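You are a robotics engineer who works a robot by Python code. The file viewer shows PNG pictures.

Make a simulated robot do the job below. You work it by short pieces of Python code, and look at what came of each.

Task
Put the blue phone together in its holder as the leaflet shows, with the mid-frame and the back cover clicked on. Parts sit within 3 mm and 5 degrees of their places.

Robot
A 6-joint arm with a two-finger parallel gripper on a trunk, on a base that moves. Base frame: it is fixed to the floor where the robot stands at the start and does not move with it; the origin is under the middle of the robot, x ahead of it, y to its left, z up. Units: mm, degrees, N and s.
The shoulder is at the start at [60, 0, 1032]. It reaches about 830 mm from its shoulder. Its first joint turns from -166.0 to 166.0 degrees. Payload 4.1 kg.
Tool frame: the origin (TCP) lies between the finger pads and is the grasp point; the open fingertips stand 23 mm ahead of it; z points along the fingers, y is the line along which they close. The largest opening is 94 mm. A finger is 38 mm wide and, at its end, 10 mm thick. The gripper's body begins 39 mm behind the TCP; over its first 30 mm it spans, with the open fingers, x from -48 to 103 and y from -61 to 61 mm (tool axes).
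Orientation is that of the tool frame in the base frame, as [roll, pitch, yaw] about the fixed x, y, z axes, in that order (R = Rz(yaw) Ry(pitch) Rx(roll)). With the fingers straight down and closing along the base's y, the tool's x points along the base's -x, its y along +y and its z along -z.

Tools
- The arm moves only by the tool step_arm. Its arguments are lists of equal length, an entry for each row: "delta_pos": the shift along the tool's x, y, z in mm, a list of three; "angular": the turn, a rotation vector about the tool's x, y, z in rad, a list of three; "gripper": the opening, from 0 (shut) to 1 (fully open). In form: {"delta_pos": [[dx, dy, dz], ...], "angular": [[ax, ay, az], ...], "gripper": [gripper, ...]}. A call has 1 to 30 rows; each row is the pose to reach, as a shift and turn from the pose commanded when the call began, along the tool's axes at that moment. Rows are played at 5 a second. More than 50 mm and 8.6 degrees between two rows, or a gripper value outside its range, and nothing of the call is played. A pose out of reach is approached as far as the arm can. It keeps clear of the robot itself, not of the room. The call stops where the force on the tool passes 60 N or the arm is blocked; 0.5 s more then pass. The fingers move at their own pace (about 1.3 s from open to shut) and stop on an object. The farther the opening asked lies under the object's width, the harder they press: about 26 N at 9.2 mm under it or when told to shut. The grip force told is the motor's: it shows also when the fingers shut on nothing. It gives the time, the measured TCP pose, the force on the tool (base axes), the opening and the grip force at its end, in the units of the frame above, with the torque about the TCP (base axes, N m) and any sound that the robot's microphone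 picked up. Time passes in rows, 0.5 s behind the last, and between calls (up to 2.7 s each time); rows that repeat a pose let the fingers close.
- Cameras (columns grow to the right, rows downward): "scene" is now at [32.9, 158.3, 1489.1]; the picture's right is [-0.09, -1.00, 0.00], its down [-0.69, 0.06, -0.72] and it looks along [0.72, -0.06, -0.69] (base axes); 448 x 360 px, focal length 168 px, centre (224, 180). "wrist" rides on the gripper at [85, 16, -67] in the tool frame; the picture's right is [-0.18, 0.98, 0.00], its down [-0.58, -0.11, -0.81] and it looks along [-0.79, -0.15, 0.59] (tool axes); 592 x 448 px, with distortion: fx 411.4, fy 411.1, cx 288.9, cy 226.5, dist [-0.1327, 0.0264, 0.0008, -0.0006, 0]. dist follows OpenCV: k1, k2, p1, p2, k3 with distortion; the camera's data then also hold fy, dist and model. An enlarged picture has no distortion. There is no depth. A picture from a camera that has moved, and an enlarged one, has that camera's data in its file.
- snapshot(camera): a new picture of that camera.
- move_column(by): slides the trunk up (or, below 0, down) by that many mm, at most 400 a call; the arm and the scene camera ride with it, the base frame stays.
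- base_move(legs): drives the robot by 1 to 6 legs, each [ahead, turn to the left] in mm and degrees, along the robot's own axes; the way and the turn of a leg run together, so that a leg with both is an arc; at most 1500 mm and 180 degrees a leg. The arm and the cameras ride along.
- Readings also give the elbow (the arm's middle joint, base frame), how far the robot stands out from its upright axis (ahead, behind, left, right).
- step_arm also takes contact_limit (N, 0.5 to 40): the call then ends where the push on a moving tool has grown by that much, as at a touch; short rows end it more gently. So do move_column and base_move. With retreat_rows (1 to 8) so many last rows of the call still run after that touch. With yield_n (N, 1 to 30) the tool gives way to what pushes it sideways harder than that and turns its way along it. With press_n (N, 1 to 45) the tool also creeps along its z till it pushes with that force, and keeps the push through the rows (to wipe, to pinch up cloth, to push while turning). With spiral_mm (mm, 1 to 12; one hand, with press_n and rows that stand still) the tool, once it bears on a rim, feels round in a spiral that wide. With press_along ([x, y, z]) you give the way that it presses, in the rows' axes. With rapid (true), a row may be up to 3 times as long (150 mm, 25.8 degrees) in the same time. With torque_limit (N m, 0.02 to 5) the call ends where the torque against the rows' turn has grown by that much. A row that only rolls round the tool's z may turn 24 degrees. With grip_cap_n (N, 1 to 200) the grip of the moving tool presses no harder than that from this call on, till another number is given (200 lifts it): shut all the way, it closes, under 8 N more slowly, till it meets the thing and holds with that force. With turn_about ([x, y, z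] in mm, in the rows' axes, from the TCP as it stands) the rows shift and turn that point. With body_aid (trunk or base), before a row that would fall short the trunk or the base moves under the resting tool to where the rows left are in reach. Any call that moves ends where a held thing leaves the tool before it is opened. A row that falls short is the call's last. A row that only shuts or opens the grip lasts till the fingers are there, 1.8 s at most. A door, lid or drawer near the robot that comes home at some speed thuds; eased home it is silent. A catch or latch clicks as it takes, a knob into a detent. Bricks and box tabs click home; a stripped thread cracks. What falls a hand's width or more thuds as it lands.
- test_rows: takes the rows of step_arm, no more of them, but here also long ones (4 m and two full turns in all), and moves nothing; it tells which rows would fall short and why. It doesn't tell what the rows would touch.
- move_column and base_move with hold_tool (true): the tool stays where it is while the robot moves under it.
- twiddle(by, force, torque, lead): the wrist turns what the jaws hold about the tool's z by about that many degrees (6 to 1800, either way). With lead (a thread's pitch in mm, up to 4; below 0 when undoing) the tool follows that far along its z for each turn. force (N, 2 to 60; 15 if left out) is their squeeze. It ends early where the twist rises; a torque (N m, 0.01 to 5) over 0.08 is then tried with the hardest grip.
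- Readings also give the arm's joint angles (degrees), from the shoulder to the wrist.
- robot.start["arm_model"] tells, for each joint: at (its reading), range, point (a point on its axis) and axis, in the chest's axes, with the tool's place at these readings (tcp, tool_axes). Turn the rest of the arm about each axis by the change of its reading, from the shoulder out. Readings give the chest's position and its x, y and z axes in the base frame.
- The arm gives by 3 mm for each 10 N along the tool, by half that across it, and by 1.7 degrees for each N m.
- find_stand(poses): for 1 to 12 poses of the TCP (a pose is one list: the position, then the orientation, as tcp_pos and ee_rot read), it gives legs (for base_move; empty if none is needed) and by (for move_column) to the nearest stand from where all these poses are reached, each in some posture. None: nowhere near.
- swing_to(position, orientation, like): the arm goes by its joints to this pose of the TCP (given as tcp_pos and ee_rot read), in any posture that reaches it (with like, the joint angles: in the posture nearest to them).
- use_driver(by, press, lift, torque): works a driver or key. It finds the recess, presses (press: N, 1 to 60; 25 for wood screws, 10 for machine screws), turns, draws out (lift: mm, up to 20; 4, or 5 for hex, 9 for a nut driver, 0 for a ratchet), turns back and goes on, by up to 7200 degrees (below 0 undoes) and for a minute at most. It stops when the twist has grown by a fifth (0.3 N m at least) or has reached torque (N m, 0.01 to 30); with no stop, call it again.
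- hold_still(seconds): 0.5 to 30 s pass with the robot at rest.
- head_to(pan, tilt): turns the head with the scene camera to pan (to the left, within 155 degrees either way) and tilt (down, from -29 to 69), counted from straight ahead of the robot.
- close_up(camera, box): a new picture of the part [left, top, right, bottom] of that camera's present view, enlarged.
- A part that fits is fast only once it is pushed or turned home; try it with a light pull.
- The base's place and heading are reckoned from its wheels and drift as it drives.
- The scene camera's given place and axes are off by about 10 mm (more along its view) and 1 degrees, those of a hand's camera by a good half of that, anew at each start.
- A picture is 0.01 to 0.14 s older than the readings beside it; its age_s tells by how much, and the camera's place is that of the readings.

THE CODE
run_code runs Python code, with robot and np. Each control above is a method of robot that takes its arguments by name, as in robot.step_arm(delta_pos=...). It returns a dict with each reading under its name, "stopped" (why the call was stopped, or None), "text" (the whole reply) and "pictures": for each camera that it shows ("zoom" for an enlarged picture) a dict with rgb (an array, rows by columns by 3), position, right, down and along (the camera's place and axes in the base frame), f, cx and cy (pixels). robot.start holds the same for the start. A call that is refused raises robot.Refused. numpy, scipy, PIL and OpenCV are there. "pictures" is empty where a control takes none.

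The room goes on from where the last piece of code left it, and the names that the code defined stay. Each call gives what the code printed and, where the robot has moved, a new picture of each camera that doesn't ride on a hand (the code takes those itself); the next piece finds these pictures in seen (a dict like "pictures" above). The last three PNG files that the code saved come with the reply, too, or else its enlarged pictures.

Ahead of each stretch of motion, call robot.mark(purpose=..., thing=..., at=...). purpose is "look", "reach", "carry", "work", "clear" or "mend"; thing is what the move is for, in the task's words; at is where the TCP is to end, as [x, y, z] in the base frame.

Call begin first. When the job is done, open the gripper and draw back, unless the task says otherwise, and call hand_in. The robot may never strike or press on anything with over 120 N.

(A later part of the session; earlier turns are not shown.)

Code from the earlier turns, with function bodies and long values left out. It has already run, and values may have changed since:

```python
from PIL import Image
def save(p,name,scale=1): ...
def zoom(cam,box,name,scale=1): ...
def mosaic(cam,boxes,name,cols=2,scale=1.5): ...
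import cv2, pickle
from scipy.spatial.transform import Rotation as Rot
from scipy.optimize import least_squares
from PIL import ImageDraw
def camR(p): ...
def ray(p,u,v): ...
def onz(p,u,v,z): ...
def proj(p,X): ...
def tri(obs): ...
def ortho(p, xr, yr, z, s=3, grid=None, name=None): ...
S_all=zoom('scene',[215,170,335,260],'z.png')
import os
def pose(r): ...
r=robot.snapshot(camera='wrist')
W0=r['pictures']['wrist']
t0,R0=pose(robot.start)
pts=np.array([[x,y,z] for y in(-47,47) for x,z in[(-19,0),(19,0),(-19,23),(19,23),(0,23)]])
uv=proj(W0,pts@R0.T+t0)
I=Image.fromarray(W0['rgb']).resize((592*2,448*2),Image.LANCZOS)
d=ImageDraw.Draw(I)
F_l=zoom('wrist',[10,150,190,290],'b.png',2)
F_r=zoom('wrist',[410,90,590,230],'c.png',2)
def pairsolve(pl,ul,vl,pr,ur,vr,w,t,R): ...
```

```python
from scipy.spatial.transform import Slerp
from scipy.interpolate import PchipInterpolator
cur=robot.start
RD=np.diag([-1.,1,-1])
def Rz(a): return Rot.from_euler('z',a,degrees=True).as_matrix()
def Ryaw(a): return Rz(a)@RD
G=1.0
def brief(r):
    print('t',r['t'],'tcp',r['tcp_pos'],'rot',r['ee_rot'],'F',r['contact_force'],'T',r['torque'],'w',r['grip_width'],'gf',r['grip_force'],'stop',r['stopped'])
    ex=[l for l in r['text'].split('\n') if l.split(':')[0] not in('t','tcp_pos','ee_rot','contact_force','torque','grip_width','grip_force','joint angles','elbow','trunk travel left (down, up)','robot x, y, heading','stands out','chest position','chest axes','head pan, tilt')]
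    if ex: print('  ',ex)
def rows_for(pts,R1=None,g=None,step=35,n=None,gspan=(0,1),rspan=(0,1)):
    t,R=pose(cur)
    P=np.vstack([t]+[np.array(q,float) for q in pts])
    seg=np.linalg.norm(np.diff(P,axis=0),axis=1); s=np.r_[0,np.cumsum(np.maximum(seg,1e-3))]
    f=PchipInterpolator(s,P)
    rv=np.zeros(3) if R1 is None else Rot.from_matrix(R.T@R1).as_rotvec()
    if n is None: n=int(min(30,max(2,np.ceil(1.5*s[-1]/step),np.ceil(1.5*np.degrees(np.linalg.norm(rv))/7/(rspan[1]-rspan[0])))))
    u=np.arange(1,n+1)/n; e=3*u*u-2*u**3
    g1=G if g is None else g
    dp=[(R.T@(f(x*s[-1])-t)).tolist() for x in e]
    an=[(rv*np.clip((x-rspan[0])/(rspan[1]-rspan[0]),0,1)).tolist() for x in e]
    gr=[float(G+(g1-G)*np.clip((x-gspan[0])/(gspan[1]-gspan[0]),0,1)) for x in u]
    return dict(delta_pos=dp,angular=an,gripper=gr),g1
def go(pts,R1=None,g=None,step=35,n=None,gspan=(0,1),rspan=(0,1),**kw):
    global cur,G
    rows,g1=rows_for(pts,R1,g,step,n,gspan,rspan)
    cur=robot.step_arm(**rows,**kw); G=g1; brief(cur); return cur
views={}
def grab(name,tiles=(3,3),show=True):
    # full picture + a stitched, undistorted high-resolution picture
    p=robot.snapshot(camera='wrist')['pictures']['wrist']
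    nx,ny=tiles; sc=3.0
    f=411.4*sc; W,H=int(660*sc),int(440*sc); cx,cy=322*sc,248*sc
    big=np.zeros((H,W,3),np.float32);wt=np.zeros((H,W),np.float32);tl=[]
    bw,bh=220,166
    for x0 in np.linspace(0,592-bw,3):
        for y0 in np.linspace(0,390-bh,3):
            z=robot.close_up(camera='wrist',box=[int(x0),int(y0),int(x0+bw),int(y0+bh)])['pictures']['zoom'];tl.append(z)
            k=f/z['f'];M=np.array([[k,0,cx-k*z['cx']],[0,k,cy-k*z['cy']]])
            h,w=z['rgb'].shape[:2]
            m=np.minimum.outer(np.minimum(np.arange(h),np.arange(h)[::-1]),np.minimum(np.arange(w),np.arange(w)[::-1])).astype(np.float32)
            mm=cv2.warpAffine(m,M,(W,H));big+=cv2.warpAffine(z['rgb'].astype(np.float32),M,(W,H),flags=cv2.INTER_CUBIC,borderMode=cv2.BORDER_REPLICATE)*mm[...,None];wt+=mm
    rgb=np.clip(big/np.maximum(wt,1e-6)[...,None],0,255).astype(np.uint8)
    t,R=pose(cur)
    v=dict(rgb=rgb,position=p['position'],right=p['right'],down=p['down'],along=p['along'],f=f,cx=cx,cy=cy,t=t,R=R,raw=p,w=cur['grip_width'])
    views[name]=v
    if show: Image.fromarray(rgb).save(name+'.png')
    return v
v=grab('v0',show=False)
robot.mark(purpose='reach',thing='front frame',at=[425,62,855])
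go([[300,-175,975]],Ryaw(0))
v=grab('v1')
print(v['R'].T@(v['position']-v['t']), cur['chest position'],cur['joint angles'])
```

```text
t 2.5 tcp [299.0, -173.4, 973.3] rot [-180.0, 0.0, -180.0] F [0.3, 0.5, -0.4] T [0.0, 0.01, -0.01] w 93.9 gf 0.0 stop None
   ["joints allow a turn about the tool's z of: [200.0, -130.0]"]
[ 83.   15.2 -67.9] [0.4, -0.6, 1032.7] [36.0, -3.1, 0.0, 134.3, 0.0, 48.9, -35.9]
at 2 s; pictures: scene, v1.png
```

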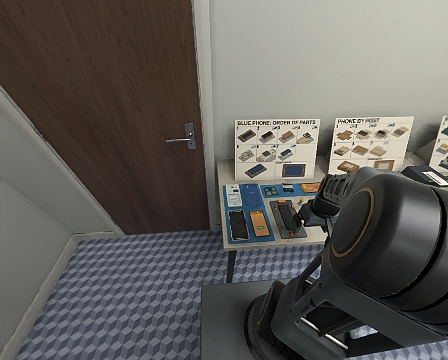

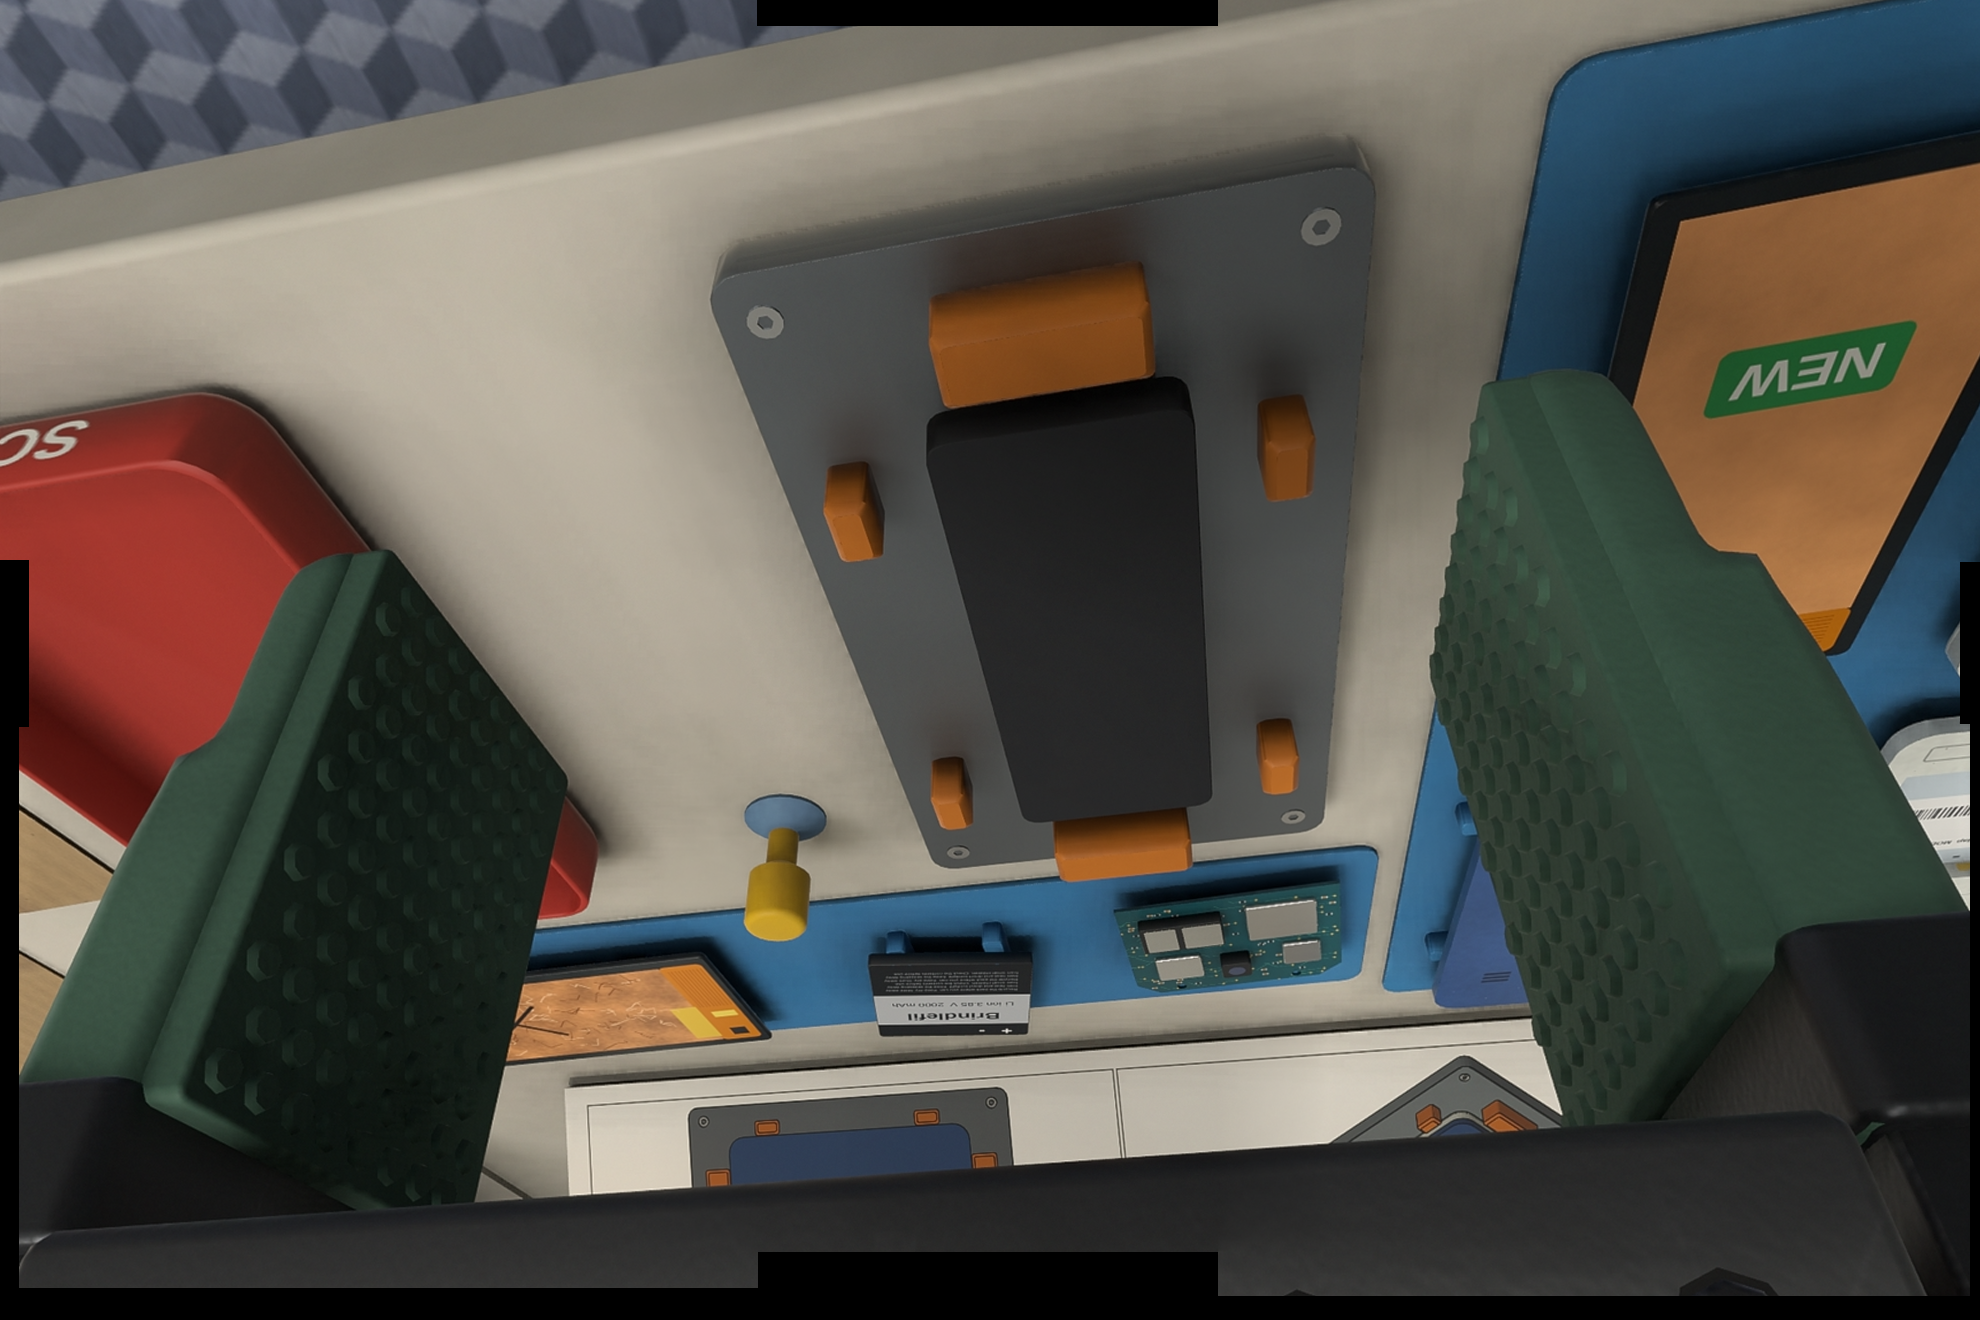

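```python
CO=np.array([85,16,-67.])
cmd_t=W0['position']-RD@CO+(np.array([300,-175,975.])-t0); cmd_R=RD.copy()
views['v0']['ct']=W0['position']-RD@CO;views['v0']['cR']=RD.copy();views['v1']['ct']=cmd_t.copy();views['v1']['cR']=RD.copy()
def rows_for(pts,R1=None,g=None,step=35,n=None,gspan=(0,1),rspan=(0,1),lin=False):
    t,R=cmd_t,cmd_R
    P=np.vstack([t]+[np.array(q,float) for q in pts])
    seg=np.linalg.norm(np.diff(P,axis=0),axis=1); s=np.r_[0,np.cumsum(np.maximum(seg,1e-3))]
    f=PchipInterpolator(s,P)
    rv=np.zeros(3) if R1 is None else Rot.from_matrix(R.T@R1).as_rotvec()
    if n is None: n=int(min(30,max(2,np.ceil(1.5*s[-1]/step),np.ceil(1.5*np.degrees(np.linalg.norm(rv))/7/(rspan[1]-rspan[0])))))
    u=np.arange(1,n+1)/n; e=u if lin else 3*u*u-2*u**3
    g1=G if g is None else g
    dp=[(R.T@(f(x*s[-1])-t)).tolist() for x in e]
    an=[(rv*np.clip((x-rspan[0])/(rspan[1]-rspan[0]),0,1)).tolist() for x in e]
    gr=[float(G+(g1-G)*np.clip((x-gspan[0])/(gspan[1]-gspan[0]),0,1)) for x in u]
    return dict(delta_pos=dp,angular=an,gripper=gr),g1
def campose():
    p=robot.snapshot(camera='wrist')['pictures']['wrist']; return p['position']-cmd_R@CO
def go(pts,R1=None,g=None,step=35,n=None,gspan=(0,1),rspan=(0,1),lin=False,**kw):
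    global cur,G,cmd_t,cmd_R
    rows,g1=rows_for(pts,R1,g,step,n,gspan,rspan,lin)
    cur=robot.step_arm(**rows,**kw); G=g1; brief(cur)
    cmd_t=np.array(pts[-1],float)
    if R1 is not None: cmd_R=R1.copy()
    cp=campose()
    print('   cmd',cmd_t,'cam-based',cp)
    if cur['stopped']: cmd_t=(cp+np.array(cur['tcp_pos']))/2
    return cur
_grab=grab
def grab(name,show=True):
    v=_grab(name,show=show); v['ct']=cmd_t.copy(); v['cR']=cmd_R.copy(); v['q']=cur['joint angles']; v['chest']=cur['chest position']
    return v
for k in('v0','v1'): print(Rot.from_matrix(RD.T@camR(views[k])).as_euler('xyz',degrees=True))
go([[325,-60,945]],g=0.95)
v=grab('v2');print(Rot.from_matrix(RD.T@camR(v)).as_euler('xyz',degrees=True), cur['joint angles'])
```

```text
[-53.73   0.03 100.66]
[-53.72  -0.06 100.62]
t 4.1 tcp [322.4, -60.1, 944.8] rot [179.9, -0.1, -180.0] F [-0.5, 0.3, 0.8] T [0.0, -0.05, -0.03] w 90.1 gf 0.0 stop None
   ["joints allow a turn about the tool's z of: [180.0, -160.0]"]
   cmd [325. -60. 945.] cam-based [323.7 -60.  945.8]
[-53.56   0.14 100.65] [12.9, -3.9, 0.0, 141.4, 0.1, 42.7, -13.0]
at 4 s; pictures: scene, v2.png
```

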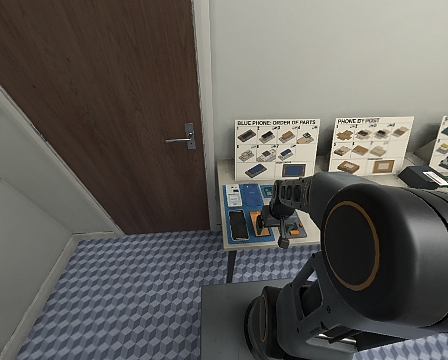

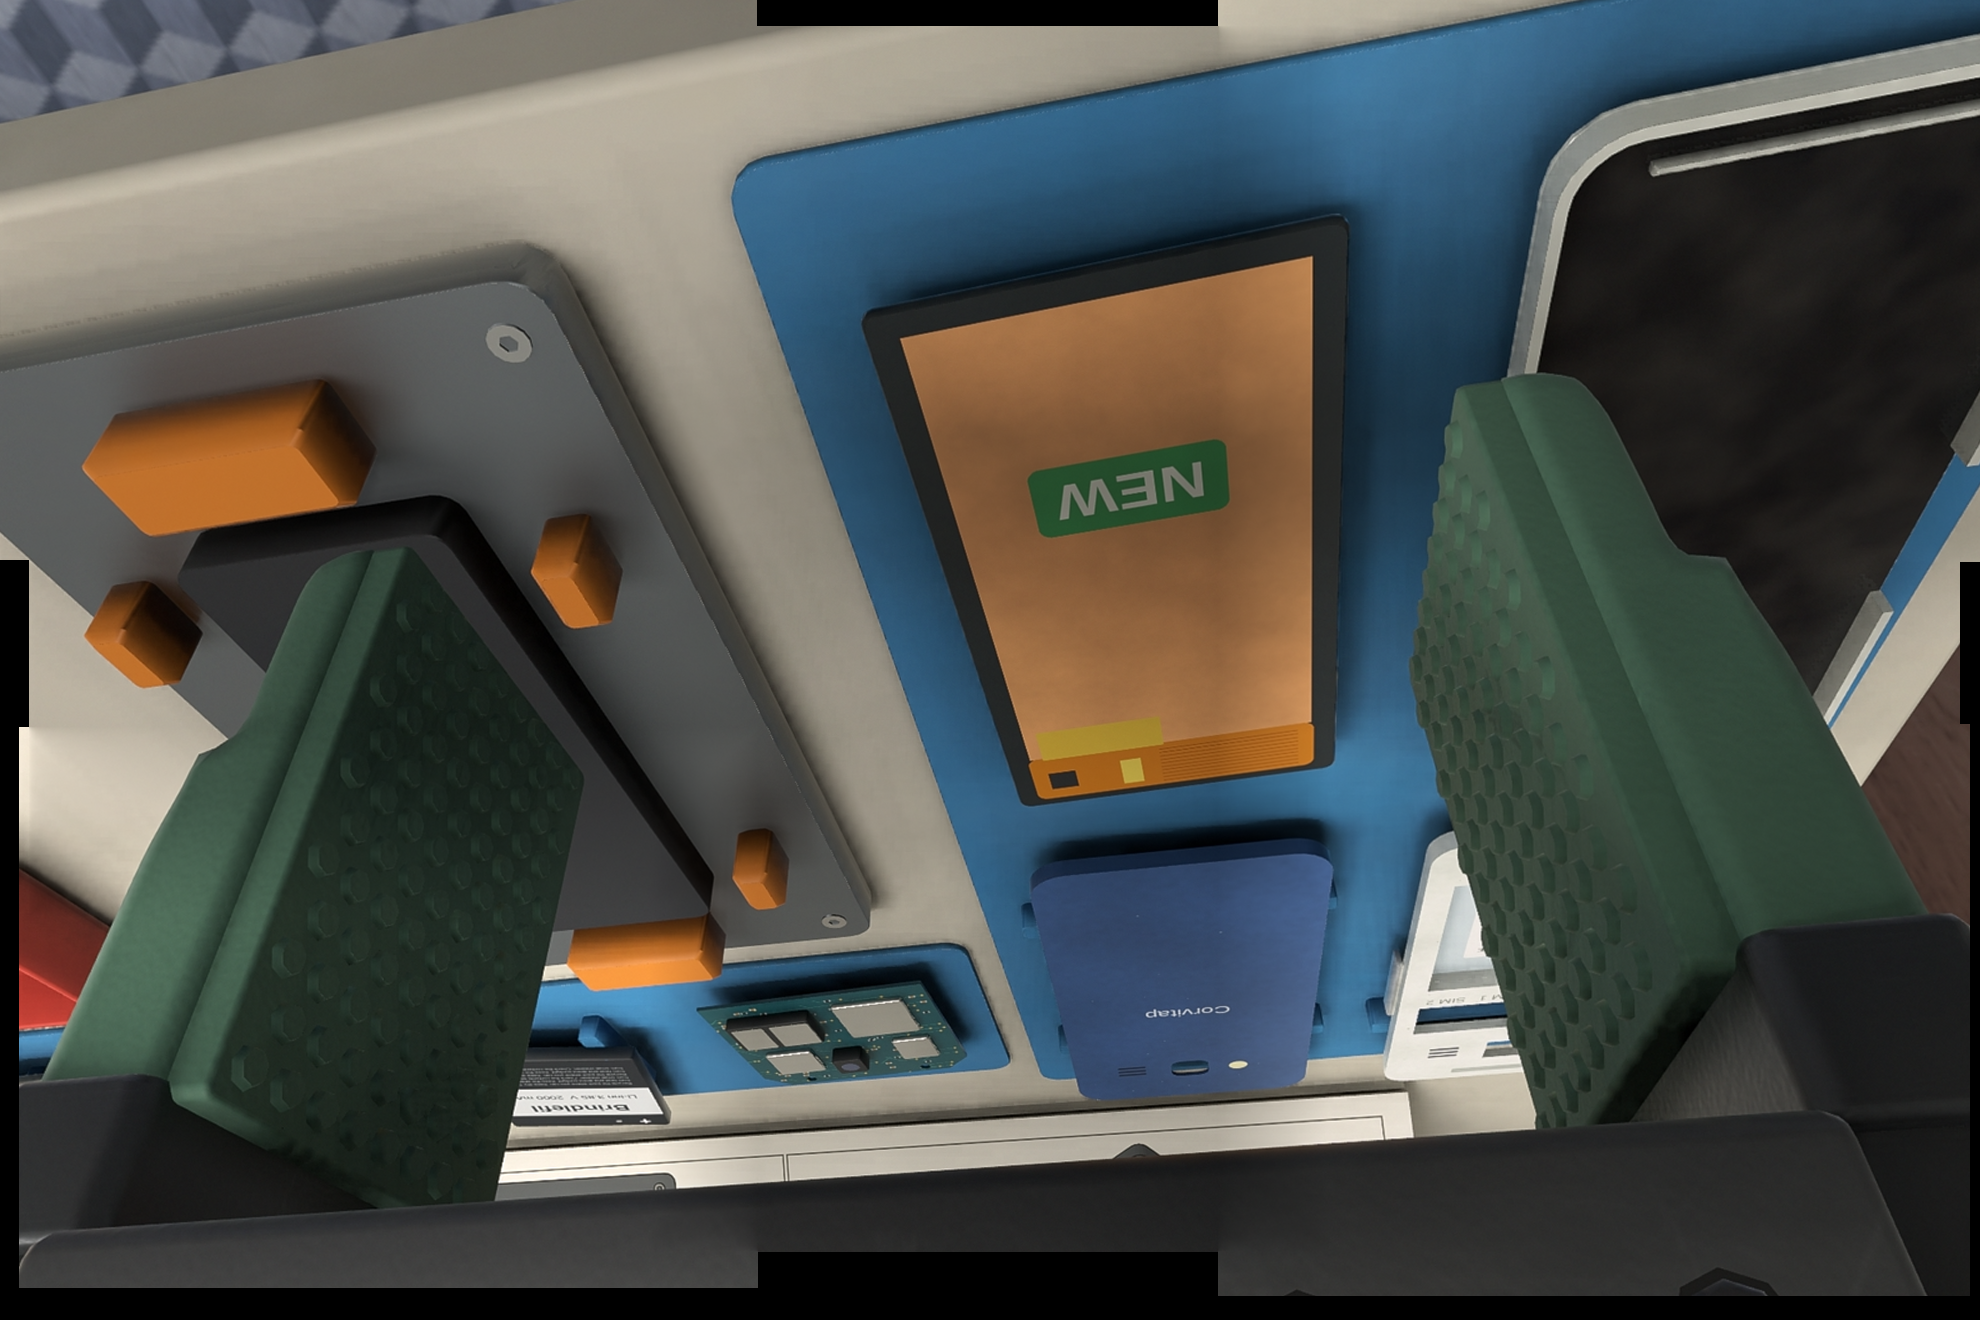

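```python
go([[350,52,920]],g=0.90)
v=grab('v3');print(Rot.from_matrix(RD.T@camR(v)).as_euler('xyz',degrees=True), cur['joint angles'])
```

```text
t 5.8 tcp [347.9, 52.3, 920.2] rot [-179.8, -0.1, 179.9] F [0.4, -0.8, 0.4] T [0.03, 0.01, 0.0] w 84.1 gf 0.0 stop None
   ["joints allow a turn about the tool's z of: [160.0, -180.0]"]
   cmd [350.  52. 920.] cam-based [350.1  51.9 919.7]
[-53.68  -0.2  100.59] [-10.2, 4.1, 0.0, 138.0, -0.2, 38.1, 10.4]
at 6 s; pictures: scene, v3.png
```

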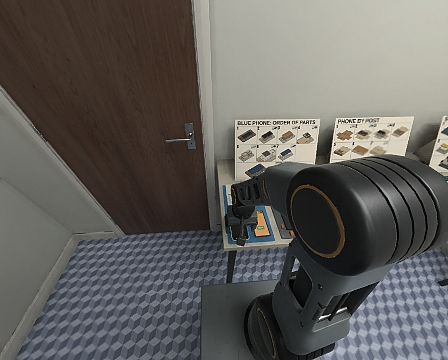

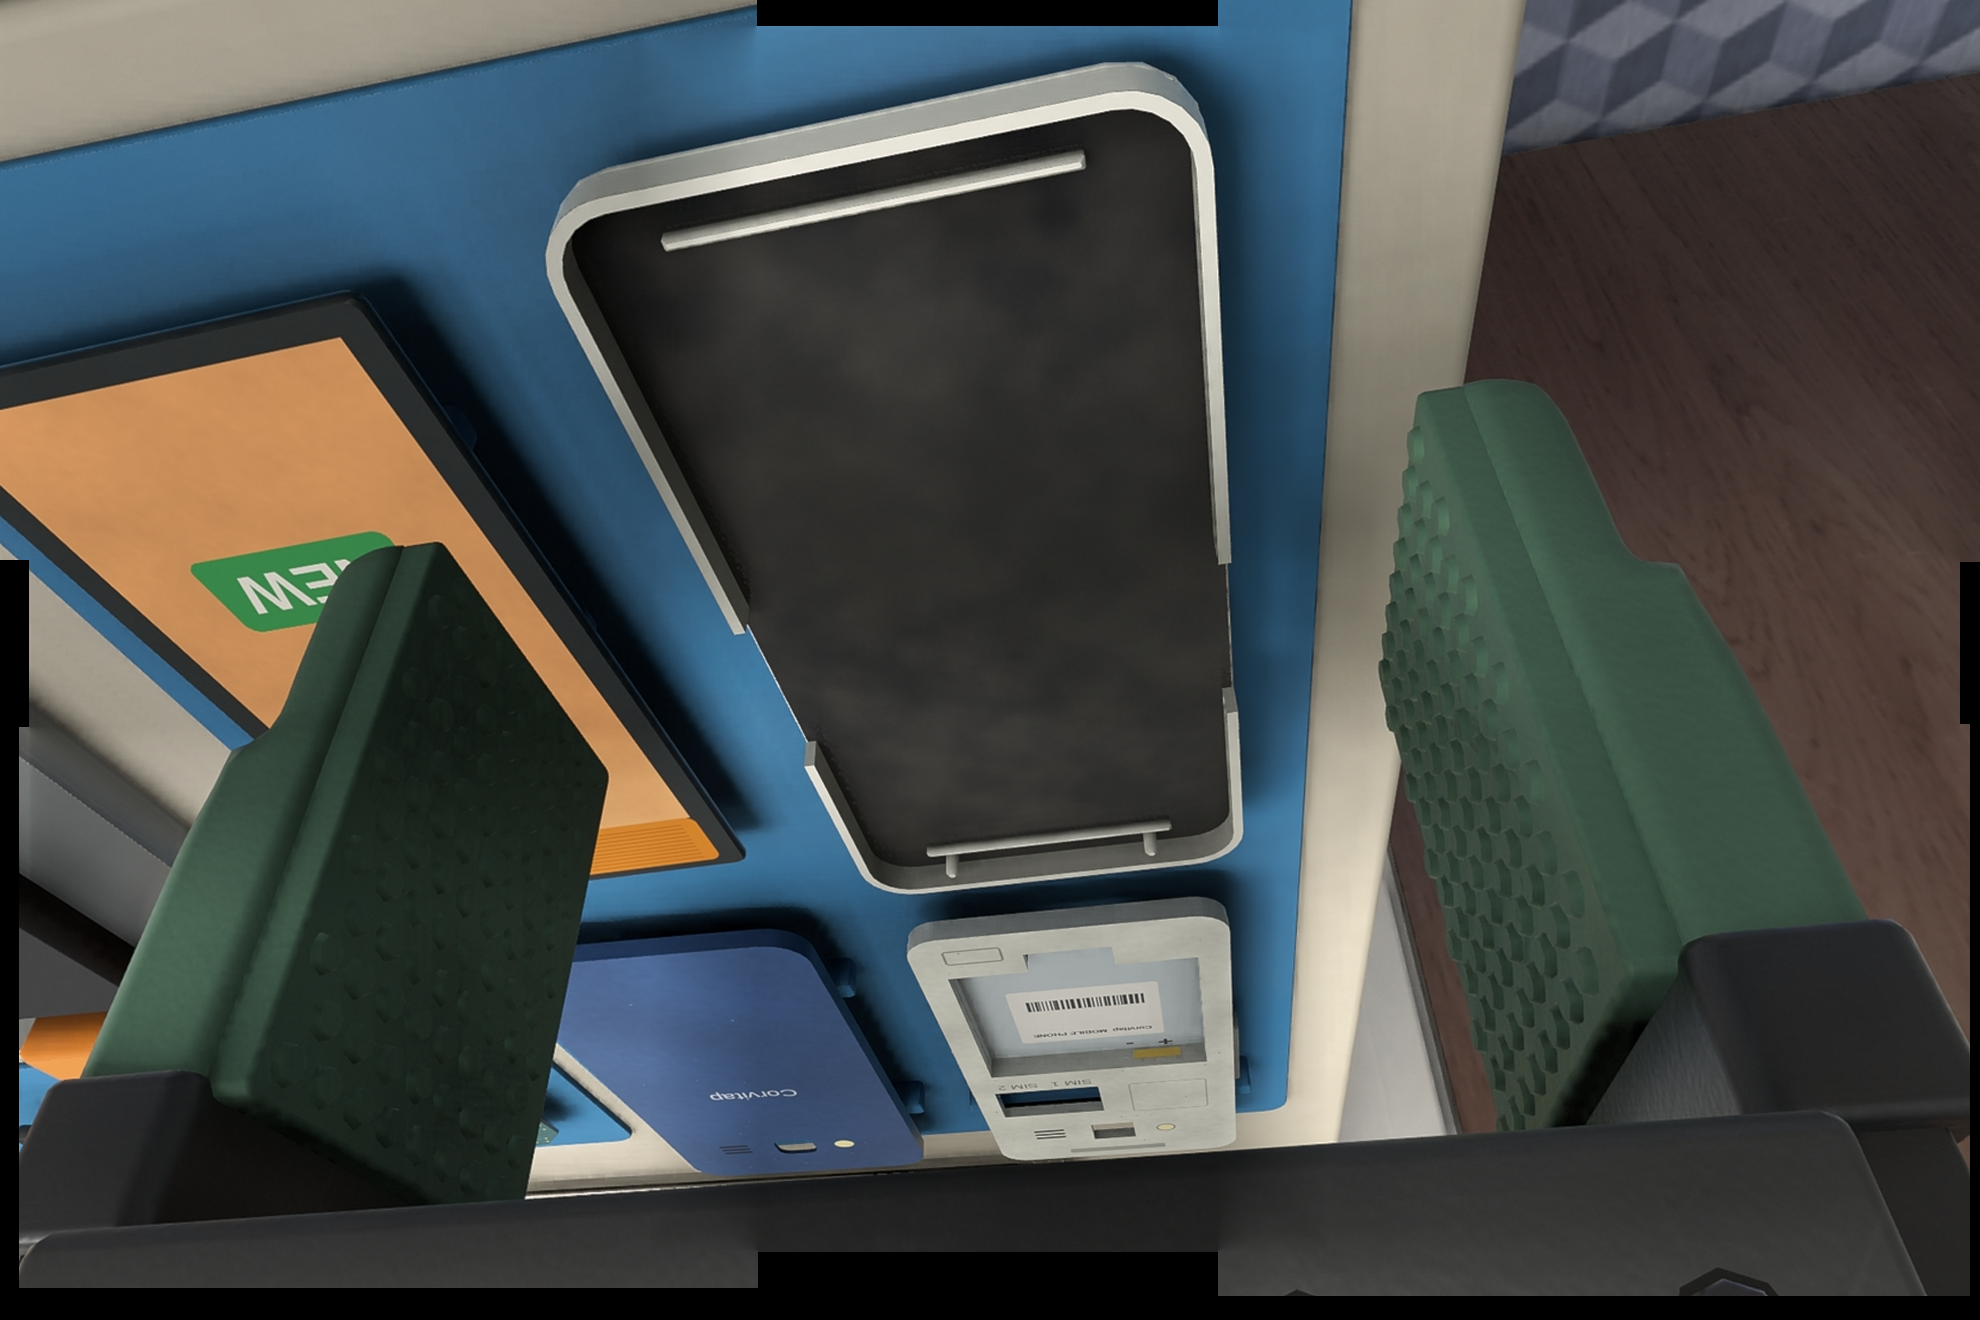

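```python
Image.fromarray(views['v0']['rgb']).save('a.png')
```

```text
at 6 s; pictures: a.png
```

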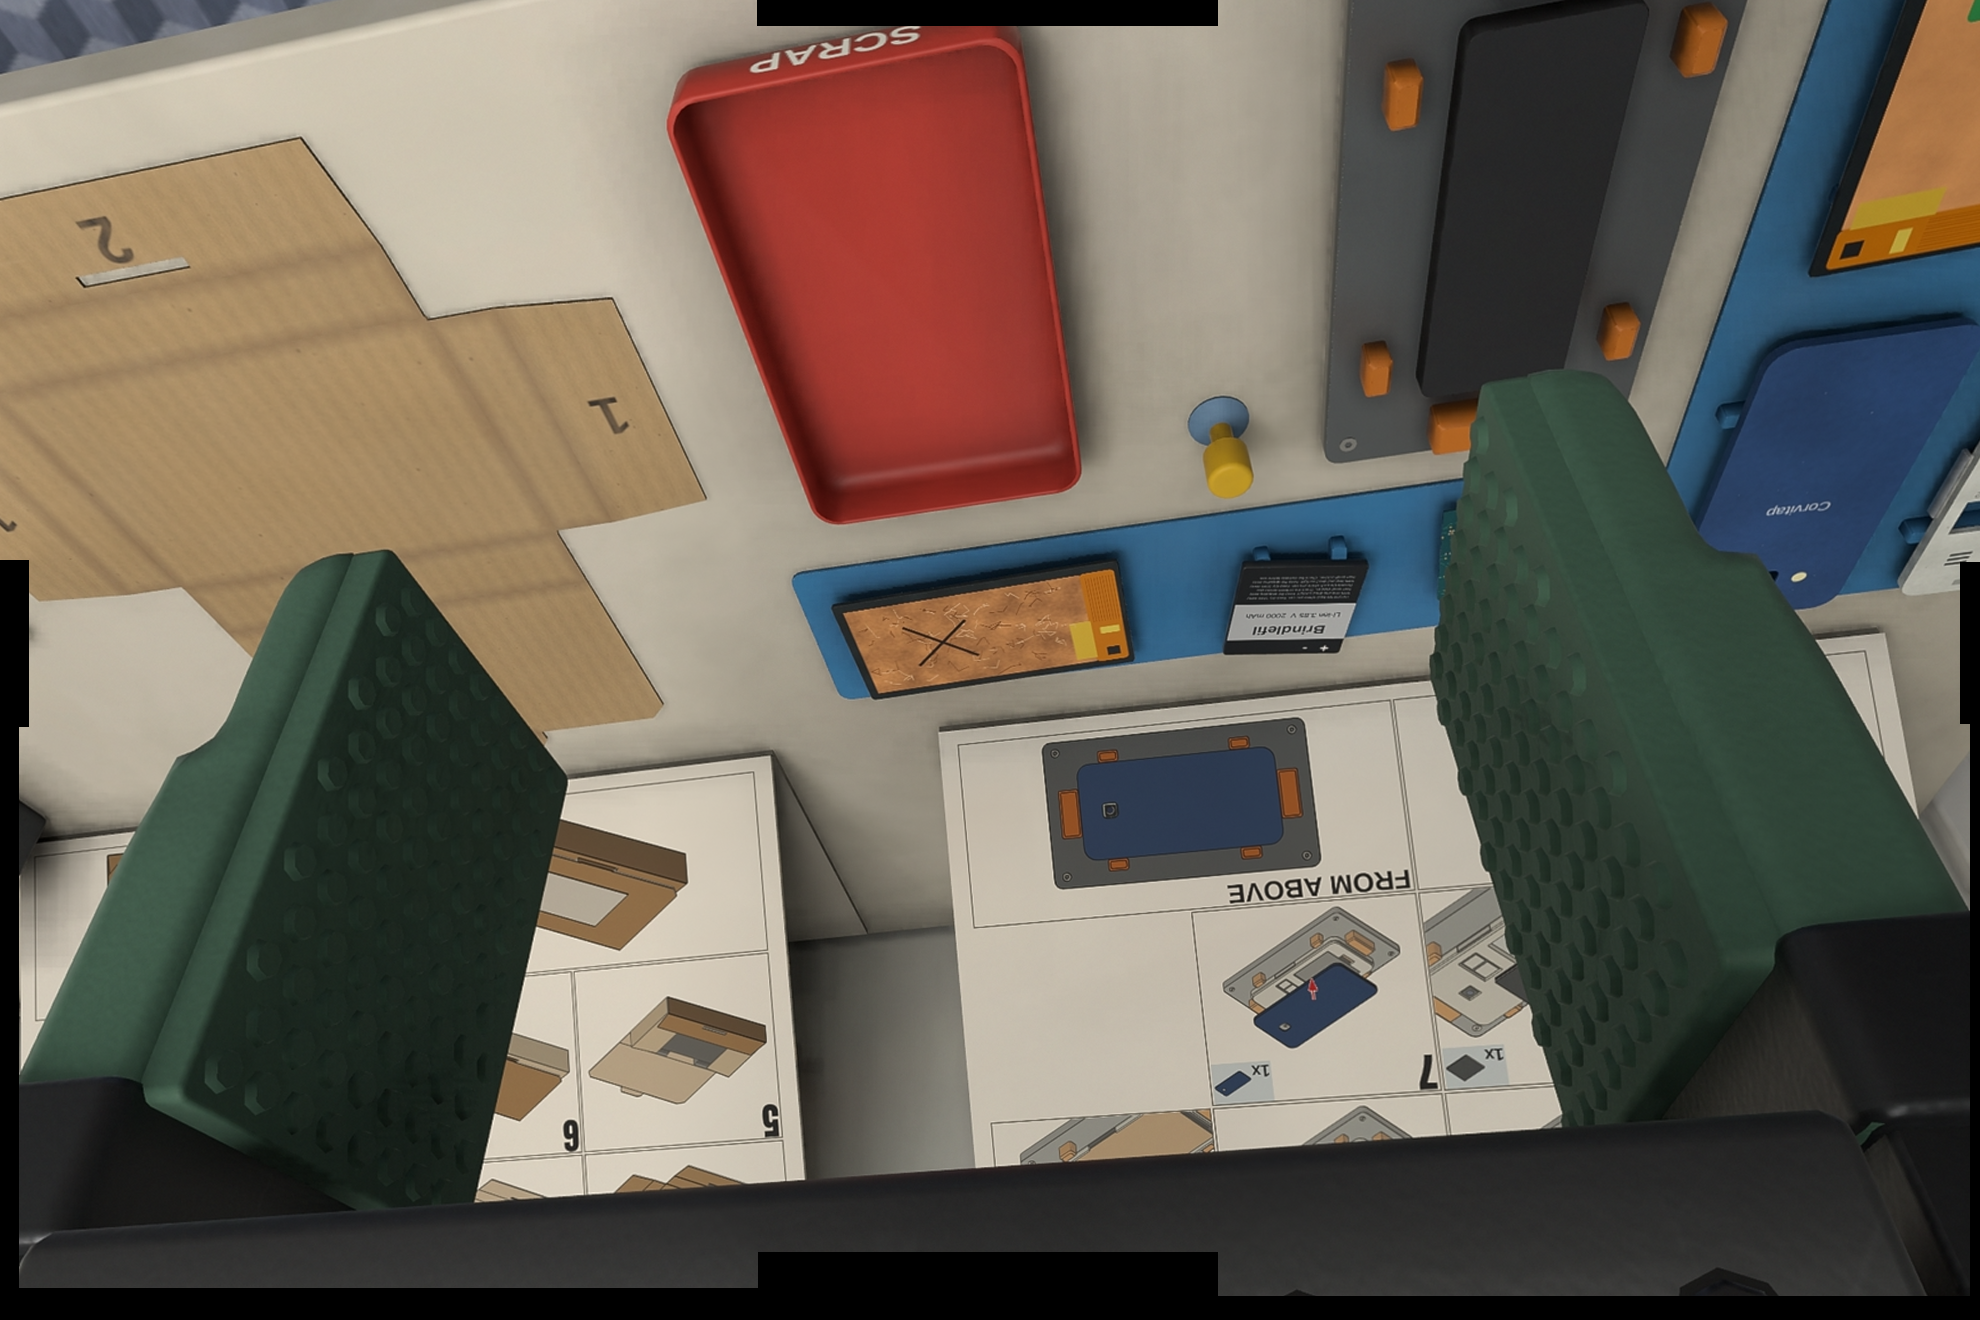

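```python
obs={'v0':dict(sFR=(1347.5,444),chip=(1852,249.5),ych=(1901,241),flash=(1798.5,576.5),bplus=(1324,648.5),bminus=(1305,648),ochip=(1114,650),l1=(1055,753.5),l2=(1292,730),lc=(958,745),cup=(1218.5,421)),
'v1':dict(sNR=(765,322.5),sNL=(1321,227),sFR=(958,853),sFL=(1293,817.5),bplus=(1007,1030.5),bminus=(982,1030.5),ochip=(740,1030),l1=(703.5,1121.5),l2=(991.5,1102.5),lc=(587,1105),dNR=(1680,221),cup=(785,817),Wt=(1729,400),Nt=(1886,342),spk=(1495,977),lens=(1238,970.5)),
'v2':dict(sNL=(509,343),sFL=(834,921.5),dNR=(900,339),dNL=(1312,256),chip=(1063.5,779.5),ych=(1132,770.5),flash=(1238,1065),bplus=(645,1121),bminus=(613,1120),Wt=(1059,521),Nt=(1204,496),spk=(1132,1071.5),lens=(852,1066),rib=(1654,175)),
'v3':dict(dNL=(341,337),flash=(844.5,1143.5),Wt=(255,615),spk=(736,1150),rib=(668,250))}
def crops(items,name='a.png',h=20,k=5,cols=8):
    n=len(items);rows=(n+cols-1)//cols;S=2*h*k
    M=Image.new('RGB',(cols*S,rows*S));d=ImageDraw.Draw(M)
    for i,(p,lab,u,v) in enumerate(items):
        A=np.array([[k,0,S/2-k*u],[0,k,S/2-k*v]],float)
        c=cv2.warpAffine(p['rgb'],A,(S,S),flags=cv2.INTER_CUBIC)
        x0,y0=(i%cols)*S,(i//cols)*S;M.paste(Image.fromarray(c),(x0,y0))
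        d.line([x0+S/2-6,y0+S/2,x0+S/2+6,y0+S/2],fill='red');d.line([x0+S/2,y0+S/2-6,x0+S/2,y0+S/2+6],fill='red');d.text((x0+2,y0+2),lab,fill='cyan')
    M.save(name)
crops([(views[v],v+' '+k,*uv) for v in obs for k,uv in obs[v].items()])
```

```text
at 6 s; pictures: a.png
```

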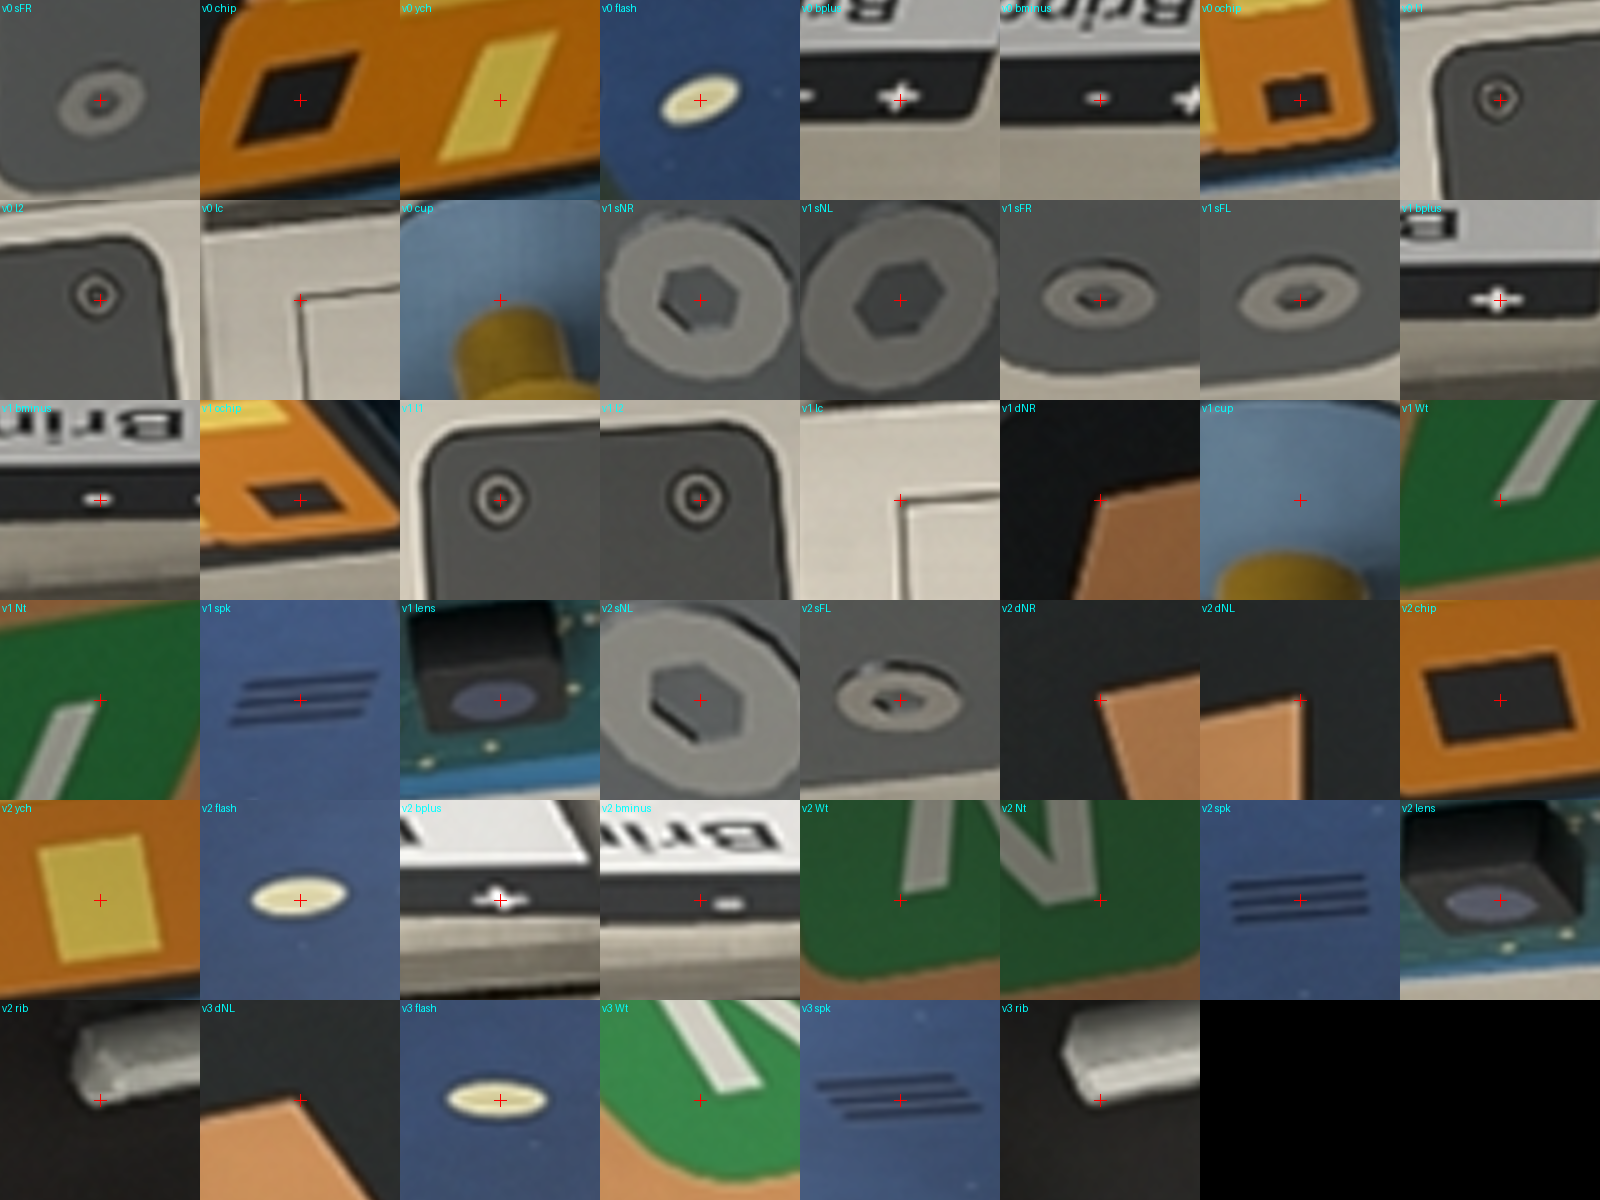

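```python
obs['v2'].update(bminus=(618.7,1120.8),lens=(850,1066.7),Wt=(1059.3,519.8),flash=(1237.8,1064.2));obs['v3']['Wt']=(258.5,614);obs['v1'].pop('Nt');obs['v2'].pop('Nt');obs['v1'].update(lens=(1236.8,970.5),Wt=(1728,400.7),spk=(1495.7,976.7))
obs['v0'].update(l2=(1291.3,729),bplus=(1323.7,647.8),sFR=(1347.8,444.5))
for v in('v0','v1'): obs[v].pop('cup')
Rc0=Rot.from_euler('xyz',[-53.67,-0.02,100.63],degrees=True).as_matrix()
Rc=Rc0.copy(); Cc=CO.copy()
levels=[['sNR','sNL','sFR','sFL'],['dNR','dNL','Wt','chip','ych'],['flash','spk'],['bplus','bminus']]
def setcam(v,t,R):
    M=R@Rc; v['position']=t+R@Cc; v['right'],v['down'],v['along']=M.T.copy(); v['et']=t; v['eR']=R
def meas(v):
    p=v['raw']; Rm=camR(p)@Rc0.T
    return p['position']-Rm@CO,Rm
LM={}
def bundle(sp=0.5,sr=0.06,verbose=True):
    global Rc,LM
    vs=list(obs); cnt={}
    for v in vs:
        for k in obs[v]: cnt[k]=cnt.get(k,0)+1
    inl={k for g in levels for k in g}
    names=[k for k in cnt if cnt[k]>1 or k in inl]
    for v in vs: setcam(views[v],views[v]['ct'],views[v]['cR'])
    X0=[]
    for k in names:
        o=[(views[v],*obs[v][k]) for v in vs if k in obs[v]]
        X0.append(LM[k] if k in LM else tri(o)[0] if len(o)>1 else onz(*o[0],845))
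    idx={k:i for i,k in enumerate(names)}
    def unpack(x): return Rc0@Rot.from_rotvec(x[:3]/57.3).as_matrix(),x[3:3+6*len(vs)].reshape(-1,6),x[3+6*len(vs):].reshape(-1,3)
    def res(x,det=False):
        R_,d,X=unpack(x);out=[];dd={}
        for i,vn in enumerate(vs):
            v=views[vn];R=Rot.from_rotvec(d[i,3:]/57.3).as_matrix()@v['cR'];c=v['ct']+d[i,:3]+R@Cc
            ks=[k for k in obs[vn] if k in idx]
            q=(X[[idx[k] for k in ks]]-c)@(R@R_)
            e=q[:,:2]/q[:,2:]*v['f']+[v['cx'],v['cy']]-np.array([obs[vn][k] for k in ks])
            lo=v.get('loose',1)
            out+=[e.ravel()/0.7,d[i,:3]/sp/lo,d[i,3:]/sr/lo];dd[vn]={k:np.round(x_,1).tolist() for k,x_ in zip(ks,e) if np.abs(x_).max()>1.2}
        for g in levels:
            z=X[[idx[k] for k in g if k in idx],2]
            if len(z): out.append((z-z.mean())/0.15)
        out.append(x[:3]/1.0)
        return dd if det else np.concatenate(out)
    s=least_squares(res,np.r_[np.zeros(3+6*len(vs)),np.ravel(X0)],loss='soft_l1',f_scale=2)
    Rc,d,X=unpack(s.x);LM={k:X[i] for k,i in idx.items()}
    for i,vn in enumerate(vs):
        v=views[vn];setcam(v,v['ct']+d[i,:3],Rot.from_rotvec(d[i,3:]/57.3).as_matrix()@v['cR'])
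    if verbose:
        print('cam rot',s.x[:3],'cost',s.cost)
        dd=res(s.x,True)
        for i,vn in enumerate(vs): print(vn,d[i],dd[vn])
bundle()
for k in LM: print(k,LM[k])
def fingers():
    for vn,L,R_,w in(('v1',(388,549),(1483,385),93.9),('v1',(568,780),(1433,672),93.9),('v3',(440,542),(1420,393),84.4)):
        v=views[vn];print(pairsolve(v,*L,v,*R_,w,v['et'],v['eR']))
fingers()
```

```text
cam rot [0.61 0.38 0.52] cost 9.841416205035582
v0 [ 0.26 -0.32  0.25 -0.01 -0.06 -0.02] {}
v1 [-0.02  0.59 -0.16  0.01 -0.01  0.01] {}
v2 [-1.05  0.3  -0.44  0.02  0.04 -0.  ] {}
v3 [ 0.57 -0.57  0.34 -0.02  0.03  0.  ] {}
sFR [ 493.11 -210.55  865.76]
chip [442.76 -60.33 867.69]
ych [442.45 -46.47 867.7 ]
flash [594.84 -27.54 869.32]
bplus [ 601.89 -214.88  869.09]
bminus [ 600.14 -223.02  869.1 ]
ochip [ 587.99 -304.04  866.68]
l1 [ 647.21 -337.88  874.59]
l2 [ 649.83 -228.5   875.  ]
lc [ 641.72 -383.45  866.66]
sNR [ 327.55 -210.55  865.72]
sNL [ 327.79 -122.3   865.71]
sFL [ 493.8  -122.52  865.7 ]
dNR [336.03 -69.4  867.67]
Wt [372.72 -52.35 867.71]
spk [593.55 -58.58 869.33]
lens [ 569.46 -138.44  870.64]
dNL [334.22 -15.06 867.67]
rib [330.67  24.9  868.56]
(array([ 18.03, -48.24,  13.77]), array([17.72, 45.66, 13.51]))
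(array([-18.32, -48.05,  13.66]), array([-18.22,  45.85,  13.78]))
(array([ 17.72, -43.43,  14.  ]), array([17.58, 40.97, 13.88]))
at 6 s; pictures: none, as the robot has not moved
```

```python
Cc=np.array([85.2,17.2,-67]);TIP=13.7;LM={}
bundle(verbose=False)
def crop(v,box,k,name=None,gamma=1.0,tick=20):
    p=views[v] if isinstance(v,str) else v
    x0,y0,x1,y1=box
    c=cv2.warpAffine(p['rgb'],np.array([[k,0,-k*x0],[0,k,-k*y0]],float),(int((x1-x0)*k),int((y1-y0)*k)),flags=cv2.INTER_CUBIC)
    c=(255*(c/255.)**gamma).astype(np.uint8)
    I=Image.fromarray(c);d=ImageDraw.Draw(I)
    for x in range(int(np.ceil(x0/tick)*tick),x1,tick): d.line([(x-x0)*k,0,(x-x0)*k,6],fill='cyan');d.text(((x-x0)*k-10,7),str(x),fill='cyan')
    for y in range(int(np.ceil(y0/tick)*tick),y1,tick): d.line([0,(y-y0)*k,6,(y-y0)*k],fill='cyan');d.text((8,(y-y0)*k-5),str(y),fill='cyan')
    if name: I.save(name)
    return I
def cat(ims,name,cols=None):
    cols=cols or len(ims);w=max(i.width for i in ims);h=max(i.height for i in ims);rows=(len(ims)+cols-1)//cols
    M=Image.new('RGB',(w*cols,h*rows))
    for k,i in enumerate(ims): M.paste(i,((k%cols)*w,(k//cols)*h))
    M.save(name)
crop('v1',(800,240,1340,580),3,'a.png',0.7)
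crop('v2',(60,360,640,700),3,'b.png',0.7)
crop('v3',(700,540,1280,910),3,'c.png',0.7)
```

```text
at 6 s; pictures: a.png, b.png, c.png
```

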